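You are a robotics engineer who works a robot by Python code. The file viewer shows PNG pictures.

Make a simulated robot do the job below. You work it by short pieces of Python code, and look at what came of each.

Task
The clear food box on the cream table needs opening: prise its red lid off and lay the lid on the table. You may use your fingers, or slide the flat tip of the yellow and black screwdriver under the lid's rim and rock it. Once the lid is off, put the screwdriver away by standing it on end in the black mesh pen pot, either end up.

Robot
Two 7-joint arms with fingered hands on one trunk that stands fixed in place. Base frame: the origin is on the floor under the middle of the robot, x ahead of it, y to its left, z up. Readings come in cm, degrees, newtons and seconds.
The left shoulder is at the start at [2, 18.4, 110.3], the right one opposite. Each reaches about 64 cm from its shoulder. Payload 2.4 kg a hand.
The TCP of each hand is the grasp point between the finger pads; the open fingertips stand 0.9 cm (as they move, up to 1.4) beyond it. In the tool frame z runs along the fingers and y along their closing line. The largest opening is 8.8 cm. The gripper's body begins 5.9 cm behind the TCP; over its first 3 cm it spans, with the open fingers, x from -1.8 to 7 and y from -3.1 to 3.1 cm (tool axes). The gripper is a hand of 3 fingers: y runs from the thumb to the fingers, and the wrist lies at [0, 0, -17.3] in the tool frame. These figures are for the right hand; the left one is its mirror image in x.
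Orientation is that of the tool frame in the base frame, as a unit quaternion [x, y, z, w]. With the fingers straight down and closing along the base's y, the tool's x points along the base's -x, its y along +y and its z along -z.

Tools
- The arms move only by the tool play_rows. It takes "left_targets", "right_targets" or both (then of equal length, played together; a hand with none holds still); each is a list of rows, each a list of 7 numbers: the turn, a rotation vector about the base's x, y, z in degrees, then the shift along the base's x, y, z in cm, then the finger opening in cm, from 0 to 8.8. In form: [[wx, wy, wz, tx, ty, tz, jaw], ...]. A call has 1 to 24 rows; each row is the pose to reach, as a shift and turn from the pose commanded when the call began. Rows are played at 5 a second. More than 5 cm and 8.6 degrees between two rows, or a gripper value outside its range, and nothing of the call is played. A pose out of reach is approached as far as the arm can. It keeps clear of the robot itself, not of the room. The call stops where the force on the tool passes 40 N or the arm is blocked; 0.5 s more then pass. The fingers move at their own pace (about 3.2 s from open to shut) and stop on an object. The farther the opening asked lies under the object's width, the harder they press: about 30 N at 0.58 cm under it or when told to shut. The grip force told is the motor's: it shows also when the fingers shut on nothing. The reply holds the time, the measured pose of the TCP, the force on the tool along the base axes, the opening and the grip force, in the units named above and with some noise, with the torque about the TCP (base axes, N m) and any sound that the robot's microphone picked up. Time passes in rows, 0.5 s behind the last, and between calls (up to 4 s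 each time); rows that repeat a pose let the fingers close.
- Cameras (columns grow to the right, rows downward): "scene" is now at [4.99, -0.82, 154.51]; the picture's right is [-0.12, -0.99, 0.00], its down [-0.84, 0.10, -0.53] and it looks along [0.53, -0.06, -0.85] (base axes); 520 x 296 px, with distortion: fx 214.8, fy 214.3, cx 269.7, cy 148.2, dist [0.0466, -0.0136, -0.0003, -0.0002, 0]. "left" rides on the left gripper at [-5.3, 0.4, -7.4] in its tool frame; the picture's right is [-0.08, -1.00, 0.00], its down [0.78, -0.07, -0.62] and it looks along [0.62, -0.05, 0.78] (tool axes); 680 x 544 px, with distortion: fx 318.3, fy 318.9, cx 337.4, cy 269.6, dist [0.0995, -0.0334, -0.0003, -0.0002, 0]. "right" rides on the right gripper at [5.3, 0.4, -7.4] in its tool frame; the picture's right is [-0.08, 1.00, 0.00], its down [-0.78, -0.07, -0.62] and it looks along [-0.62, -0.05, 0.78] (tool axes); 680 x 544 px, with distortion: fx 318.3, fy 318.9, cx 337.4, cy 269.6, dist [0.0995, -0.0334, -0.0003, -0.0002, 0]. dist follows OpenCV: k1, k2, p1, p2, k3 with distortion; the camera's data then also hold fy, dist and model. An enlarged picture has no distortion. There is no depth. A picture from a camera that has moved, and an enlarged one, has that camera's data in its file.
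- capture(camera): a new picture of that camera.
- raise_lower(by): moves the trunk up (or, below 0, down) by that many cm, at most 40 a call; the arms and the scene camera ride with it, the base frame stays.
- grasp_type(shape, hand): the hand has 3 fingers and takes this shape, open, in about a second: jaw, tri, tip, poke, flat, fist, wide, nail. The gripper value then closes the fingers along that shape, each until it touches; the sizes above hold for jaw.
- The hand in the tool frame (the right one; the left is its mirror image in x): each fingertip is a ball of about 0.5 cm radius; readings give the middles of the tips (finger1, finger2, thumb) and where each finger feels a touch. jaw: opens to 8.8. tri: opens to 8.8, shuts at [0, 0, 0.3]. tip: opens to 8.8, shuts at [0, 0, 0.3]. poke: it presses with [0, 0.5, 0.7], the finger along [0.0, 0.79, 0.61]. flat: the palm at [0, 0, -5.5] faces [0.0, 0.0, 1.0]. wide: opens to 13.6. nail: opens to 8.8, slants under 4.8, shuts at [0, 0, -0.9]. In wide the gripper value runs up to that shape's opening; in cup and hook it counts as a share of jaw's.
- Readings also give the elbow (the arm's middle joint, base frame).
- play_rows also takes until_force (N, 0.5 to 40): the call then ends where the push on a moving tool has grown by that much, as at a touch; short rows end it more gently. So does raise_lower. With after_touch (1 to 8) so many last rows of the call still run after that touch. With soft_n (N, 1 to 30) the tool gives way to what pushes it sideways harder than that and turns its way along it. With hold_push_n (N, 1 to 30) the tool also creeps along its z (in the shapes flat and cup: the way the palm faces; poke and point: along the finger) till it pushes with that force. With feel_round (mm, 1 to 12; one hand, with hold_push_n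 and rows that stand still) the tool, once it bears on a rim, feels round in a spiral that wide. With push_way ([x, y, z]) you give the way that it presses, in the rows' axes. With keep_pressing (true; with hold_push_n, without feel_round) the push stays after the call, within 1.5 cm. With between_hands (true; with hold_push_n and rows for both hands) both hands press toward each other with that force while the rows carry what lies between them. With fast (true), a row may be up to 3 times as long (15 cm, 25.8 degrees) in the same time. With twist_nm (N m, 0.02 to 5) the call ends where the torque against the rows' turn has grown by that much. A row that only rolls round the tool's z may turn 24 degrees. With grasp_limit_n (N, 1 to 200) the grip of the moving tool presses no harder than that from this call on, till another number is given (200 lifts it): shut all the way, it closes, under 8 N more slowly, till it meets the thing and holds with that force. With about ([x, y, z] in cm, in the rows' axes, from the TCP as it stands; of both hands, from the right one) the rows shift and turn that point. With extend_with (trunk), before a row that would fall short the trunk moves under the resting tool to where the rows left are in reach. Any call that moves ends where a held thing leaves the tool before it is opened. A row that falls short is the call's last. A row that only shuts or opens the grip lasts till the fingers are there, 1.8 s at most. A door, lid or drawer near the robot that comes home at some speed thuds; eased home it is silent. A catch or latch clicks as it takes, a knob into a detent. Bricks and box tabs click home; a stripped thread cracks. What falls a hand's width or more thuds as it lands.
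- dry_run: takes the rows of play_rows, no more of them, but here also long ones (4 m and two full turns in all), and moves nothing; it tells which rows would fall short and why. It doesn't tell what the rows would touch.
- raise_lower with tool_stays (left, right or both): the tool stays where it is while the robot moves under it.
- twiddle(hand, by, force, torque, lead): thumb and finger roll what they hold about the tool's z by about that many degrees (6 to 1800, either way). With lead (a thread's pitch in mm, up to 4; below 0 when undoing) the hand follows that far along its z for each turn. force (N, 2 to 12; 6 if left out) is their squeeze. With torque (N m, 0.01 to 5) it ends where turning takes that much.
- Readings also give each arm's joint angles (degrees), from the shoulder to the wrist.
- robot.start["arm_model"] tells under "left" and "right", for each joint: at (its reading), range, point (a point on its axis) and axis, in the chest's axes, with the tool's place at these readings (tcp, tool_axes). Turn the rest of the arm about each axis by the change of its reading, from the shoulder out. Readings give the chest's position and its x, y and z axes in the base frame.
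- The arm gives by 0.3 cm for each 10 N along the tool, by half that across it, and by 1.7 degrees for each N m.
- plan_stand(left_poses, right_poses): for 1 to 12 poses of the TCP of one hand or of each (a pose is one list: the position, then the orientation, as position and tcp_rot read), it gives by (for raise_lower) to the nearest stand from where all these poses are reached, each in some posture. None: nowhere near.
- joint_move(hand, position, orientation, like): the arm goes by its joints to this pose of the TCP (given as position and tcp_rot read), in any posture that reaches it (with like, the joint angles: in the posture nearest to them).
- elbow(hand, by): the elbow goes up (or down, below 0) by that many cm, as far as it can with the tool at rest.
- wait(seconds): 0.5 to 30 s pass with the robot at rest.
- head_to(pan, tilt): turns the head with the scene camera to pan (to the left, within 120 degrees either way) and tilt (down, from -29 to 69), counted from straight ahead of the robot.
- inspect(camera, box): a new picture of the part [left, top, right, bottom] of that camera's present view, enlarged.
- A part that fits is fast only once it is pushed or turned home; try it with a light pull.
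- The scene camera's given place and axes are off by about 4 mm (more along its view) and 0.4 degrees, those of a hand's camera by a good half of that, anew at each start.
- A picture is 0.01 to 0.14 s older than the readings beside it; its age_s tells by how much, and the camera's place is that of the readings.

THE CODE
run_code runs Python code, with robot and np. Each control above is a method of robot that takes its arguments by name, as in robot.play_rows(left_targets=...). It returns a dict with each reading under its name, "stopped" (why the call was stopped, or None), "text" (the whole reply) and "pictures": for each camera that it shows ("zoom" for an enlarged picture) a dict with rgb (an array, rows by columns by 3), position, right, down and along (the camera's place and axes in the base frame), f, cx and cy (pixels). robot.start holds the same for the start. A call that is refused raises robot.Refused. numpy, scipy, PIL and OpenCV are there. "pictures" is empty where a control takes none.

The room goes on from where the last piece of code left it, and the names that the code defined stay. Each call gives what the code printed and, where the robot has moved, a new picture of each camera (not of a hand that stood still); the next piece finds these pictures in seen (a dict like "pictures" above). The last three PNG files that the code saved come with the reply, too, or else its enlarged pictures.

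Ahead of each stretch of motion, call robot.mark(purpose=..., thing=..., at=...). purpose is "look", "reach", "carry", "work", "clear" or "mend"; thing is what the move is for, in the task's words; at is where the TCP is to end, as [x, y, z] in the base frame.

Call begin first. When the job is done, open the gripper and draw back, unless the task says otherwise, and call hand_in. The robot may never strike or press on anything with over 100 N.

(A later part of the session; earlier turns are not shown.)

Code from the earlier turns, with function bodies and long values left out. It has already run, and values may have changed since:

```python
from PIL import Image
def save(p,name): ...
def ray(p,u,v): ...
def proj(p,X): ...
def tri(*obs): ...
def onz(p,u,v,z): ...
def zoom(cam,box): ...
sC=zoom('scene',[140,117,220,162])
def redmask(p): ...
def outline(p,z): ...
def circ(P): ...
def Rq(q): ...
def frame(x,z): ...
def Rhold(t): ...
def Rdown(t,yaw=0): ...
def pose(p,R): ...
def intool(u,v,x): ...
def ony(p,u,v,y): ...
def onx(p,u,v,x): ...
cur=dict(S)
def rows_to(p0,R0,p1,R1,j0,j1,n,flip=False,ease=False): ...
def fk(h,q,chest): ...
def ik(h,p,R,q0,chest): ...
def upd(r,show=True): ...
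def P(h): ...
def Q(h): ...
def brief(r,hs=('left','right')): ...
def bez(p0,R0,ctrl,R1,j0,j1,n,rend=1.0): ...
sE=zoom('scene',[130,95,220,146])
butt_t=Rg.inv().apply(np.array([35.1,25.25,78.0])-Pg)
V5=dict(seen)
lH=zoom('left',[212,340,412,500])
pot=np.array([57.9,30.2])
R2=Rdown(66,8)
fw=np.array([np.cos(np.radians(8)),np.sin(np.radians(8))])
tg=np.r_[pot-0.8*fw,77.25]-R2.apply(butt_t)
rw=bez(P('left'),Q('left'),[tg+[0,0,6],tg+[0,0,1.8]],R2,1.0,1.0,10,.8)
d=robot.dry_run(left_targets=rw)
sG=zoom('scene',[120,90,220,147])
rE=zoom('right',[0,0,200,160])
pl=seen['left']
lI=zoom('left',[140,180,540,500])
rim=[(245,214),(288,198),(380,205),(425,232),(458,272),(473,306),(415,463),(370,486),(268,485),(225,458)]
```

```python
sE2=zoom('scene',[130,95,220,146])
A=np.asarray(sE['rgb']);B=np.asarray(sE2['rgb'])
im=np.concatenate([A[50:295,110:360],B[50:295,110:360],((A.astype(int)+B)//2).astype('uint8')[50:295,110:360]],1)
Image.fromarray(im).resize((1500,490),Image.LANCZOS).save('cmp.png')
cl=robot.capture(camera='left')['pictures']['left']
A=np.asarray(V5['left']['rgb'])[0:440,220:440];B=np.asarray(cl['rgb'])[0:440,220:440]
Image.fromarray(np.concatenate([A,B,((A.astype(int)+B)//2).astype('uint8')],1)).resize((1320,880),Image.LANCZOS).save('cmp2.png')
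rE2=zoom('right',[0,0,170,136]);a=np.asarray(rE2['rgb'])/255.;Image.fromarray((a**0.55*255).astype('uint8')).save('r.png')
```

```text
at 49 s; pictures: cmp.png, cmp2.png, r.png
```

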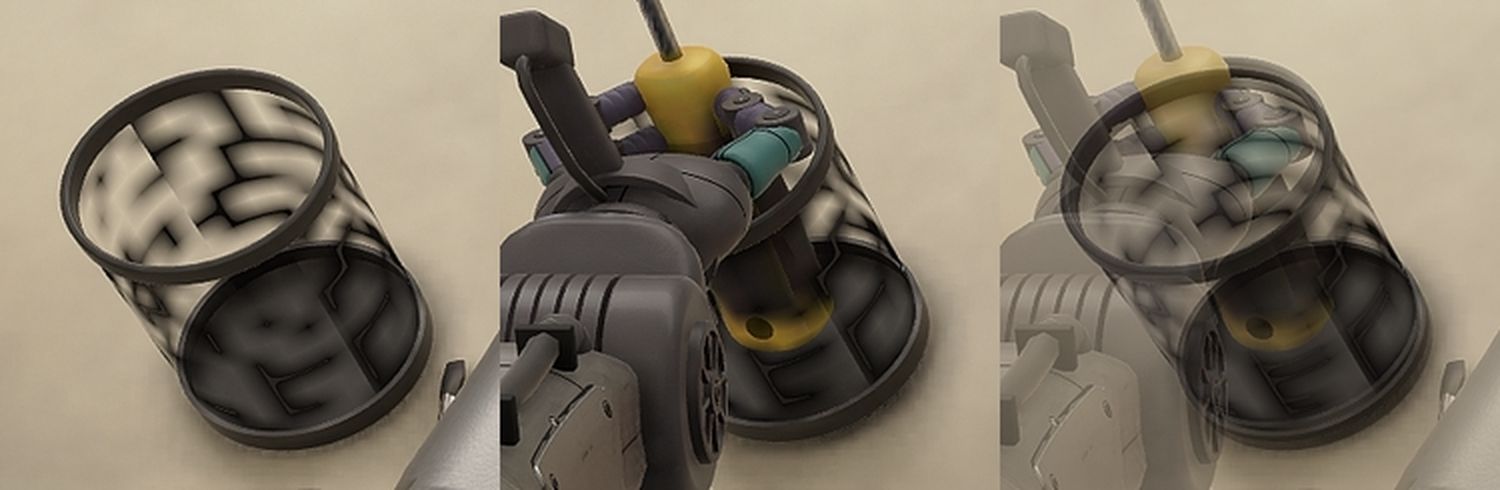

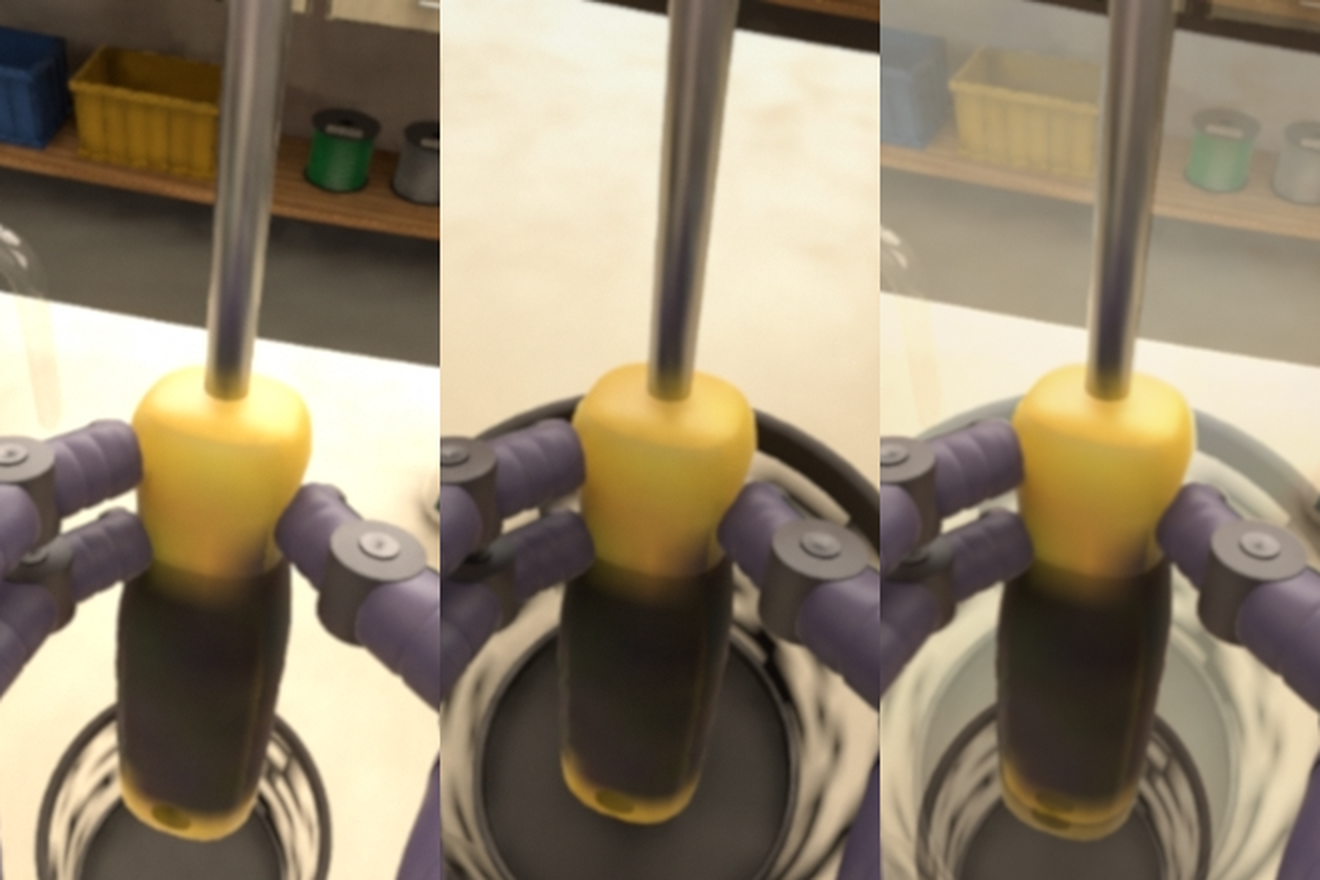

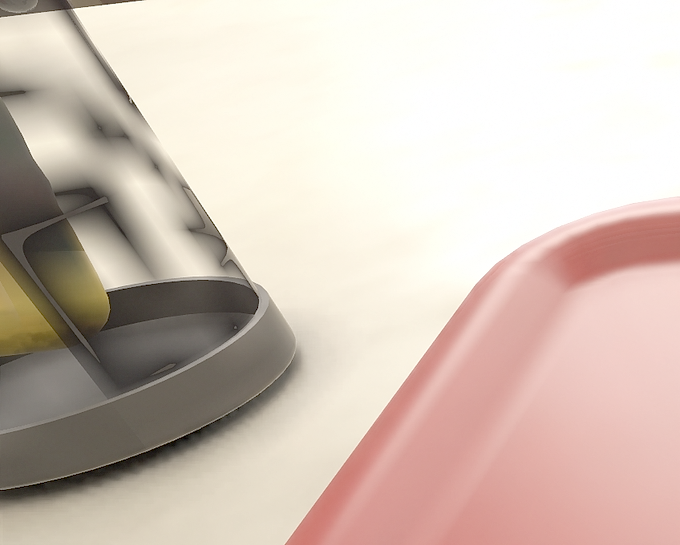

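```python
bt=np.array([8.85,0.05,1.6]);Bp=P('left')+Q('left').apply(bt);R3=Rdown(73,8)
tg=Bp-R3.apply(bt);print(Bp,tg)
robot.mark(purpose='mend',thing='yellow and black screwdriver',at=list(map(float,tg)))
r=brief(robot.play_rows(left_targets=rows_to(P('left'),Q('left'),tg,R3,1.0,1.0,6,ease=True)),('left',))
def cmp():
    sE2=zoom('scene',[130,95,220,146])
    A=np.asarray(sE['rgb']);B=np.asarray(sE2['rgb'])
    im=np.concatenate([A[50:295,110:360],B[50:295,110:360],((A.astype(int)+B)//2).astype('uint8')[50:295,110:360]],1)
    Image.fromarray(im).resize((1500,490),Image.LANCZOS).save('cmp.png')
    rE2=zoom('right',[0,0,200,160]);a=np.asarray(rE2['rgb'])/255.;Image.fromarray((a**0.65*255).astype('uint8')).save('r.png')
cmp()
```

```text
[57.66 30.06 77.39] [58.71 30.15 86.32]
t 50.4 stopped: None
left [58.63, 30.28, 86.15] [-0.056, 0.803, 0.041, 0.592] F [0.4, -0.4, 1.3] M [0.04, 0.08, 0.0] w 1.96 grip 22.8
   left_touch: [[-0.78, 1.27, 0.4], [0.81, 1.21, 0.46], [-0.06, -1.12, 0.13]]
at 50 s; pictures: scene, left, cmp.png, r.png
```

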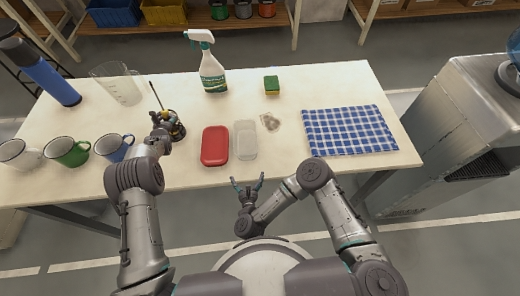

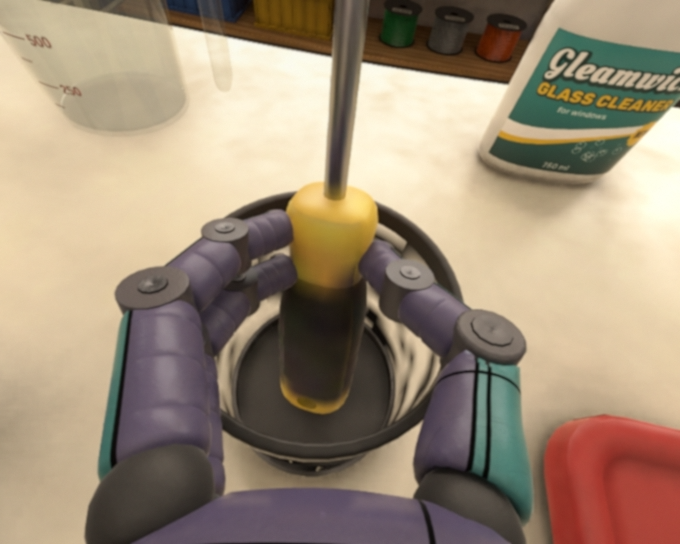

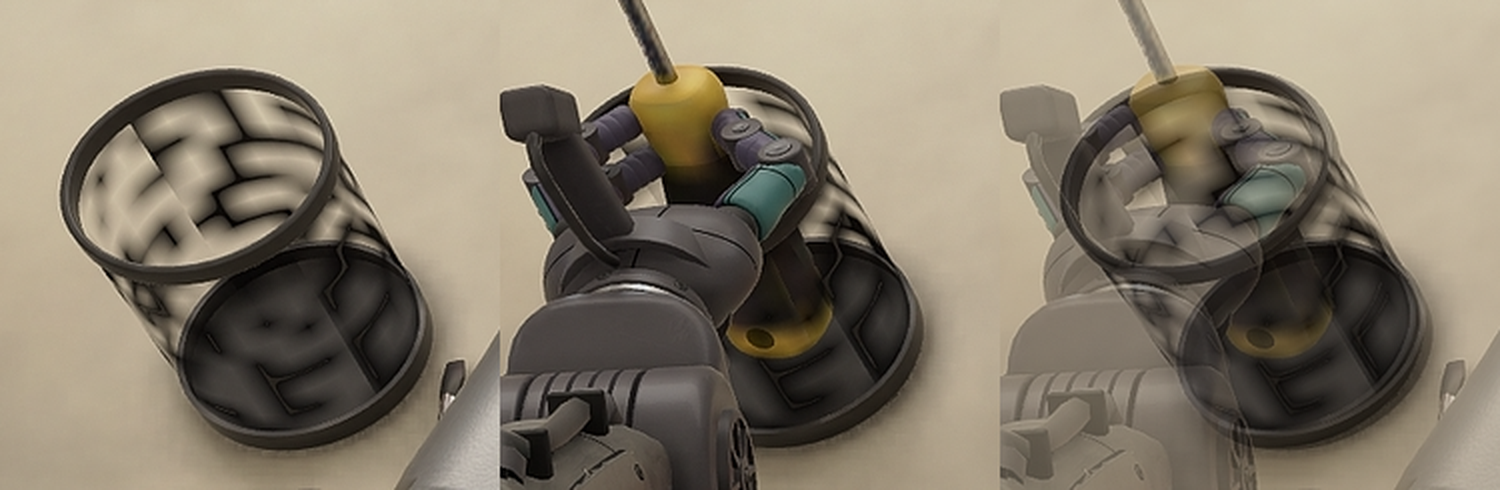

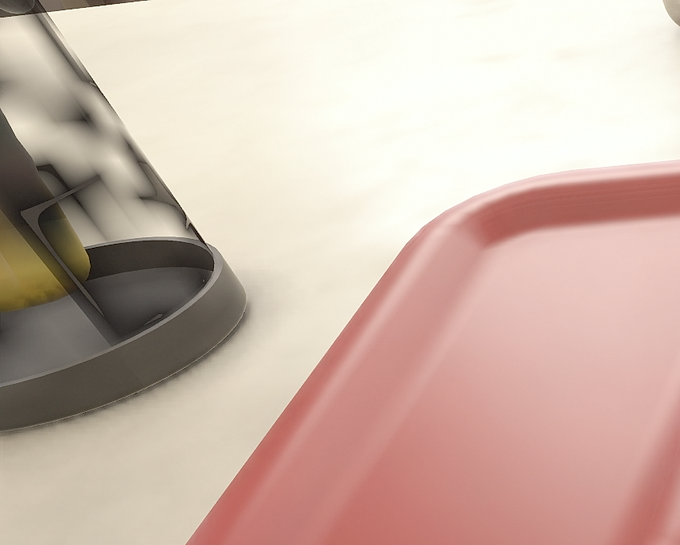

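```python
end=P('left')+np.r_[-13*fw,9]
robot.mark(purpose='clear',thing='yellow and black screwdriver',at=list(map(float,end)))
steps=[(0,0,2.7),(0,0.05,3.2),(0.15,0.3,3.6),(0.7,0.9,4.0),(1.9,1.8,4.4),(3.8,3.1,4.8),(6.2,4.7,5),(8.7,6.3,5),(10.9,7.7,5),(12.4,8.6,5),(13,9,5)]
rw=[[0,0,0,float(-b*fw[0]),float(-b*fw[1]),z,j] for b,z,j in steps]
r=brief(robot.play_rows(left_targets=rw))
cmp()
sZ=zoom('scene',[120,75,290,172]);save(sZ,'s.png')
```

```text
t 54.0 stopped: None
left [45.79, 28.32, 95.35] [-0.058, 0.802, 0.042, 0.593] F [-0.3, 0.8, 0.5] M [0.0, 0.02, 0.05] w 4.98 grip 0.2
right [34.17, 3.05, 81.3] [0.788, -0.001, 0.616, -0.003] F [0.1, 0.3, -0.3] M [-0.02, 0.01, 0.01] w 8.8 grip 0.1
at 54 s; pictures: scene, left, cmp.png, r.png, s.png
```

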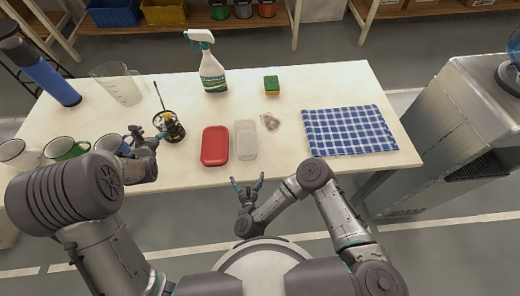

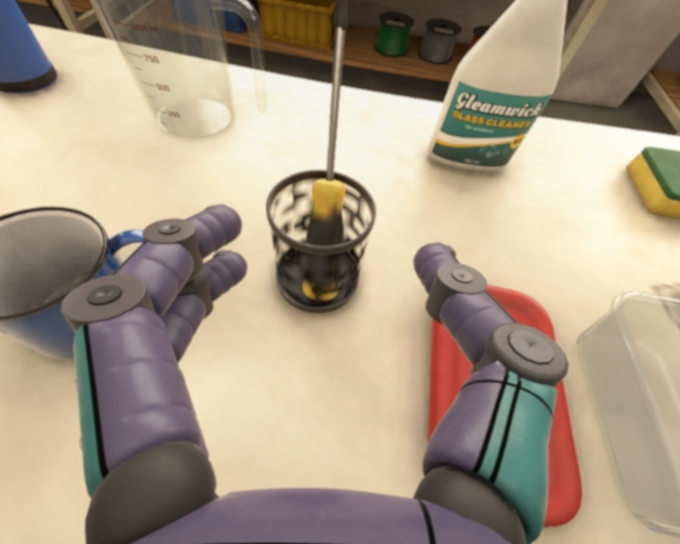

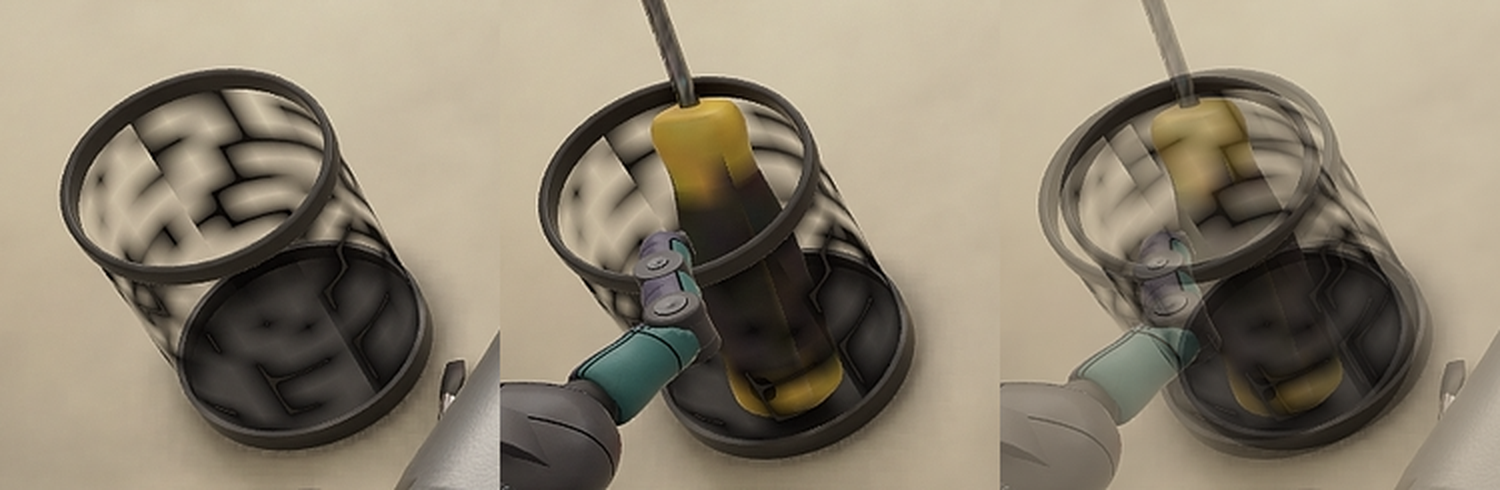

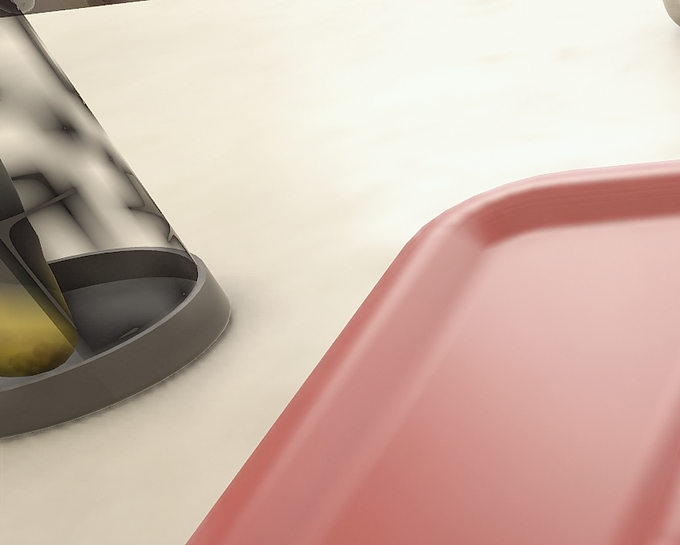

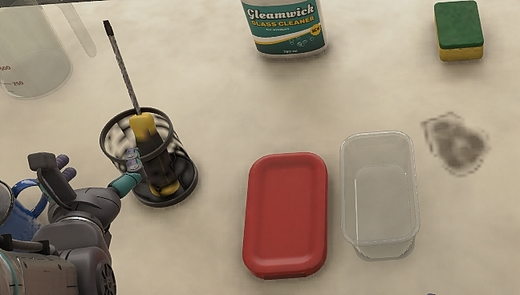

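```python
pl=seen['left']
a=tri((pl,330,180),(sZ,139.5,114));b=tri((pl,341,28),(sZ,109.5,33));print(a,b)
v=b[0]-a[0];print('lean',np.degrees(np.arccos(v[2]/np.linalg.norm(v))),'butt',a[0]-10.7*v/np.linalg.norm(v))
print('pot',circ(np.array([onz(pl,u,v,85.2) for u,v in [(266,207),(285,179),(322,169),(358,182),(376,211),(358,243),(320,254),(282,240)]])))
s2=zoom('scene',[120,75,290,172])
```

```text
(array([63.34, 30.98, 83.43]), array([0.16, 0.16])) (array([67.55, 31.41, 92.83]), array([0.14, 0.14]))
lean 24.289555332012668 butt [58.96 30.53 73.68]
pot (array([57.81, 30.69]), np.float64(4.263210515697357))
at 54 s; pictures: 094_zoom.png
```

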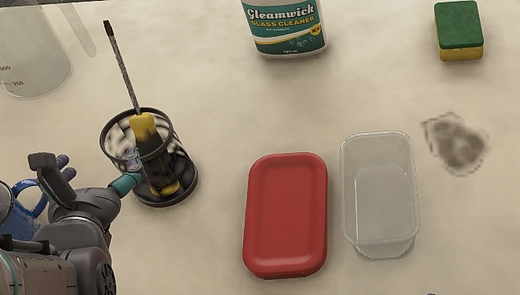

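Request:
hand_in()

```text
Handed in.
```

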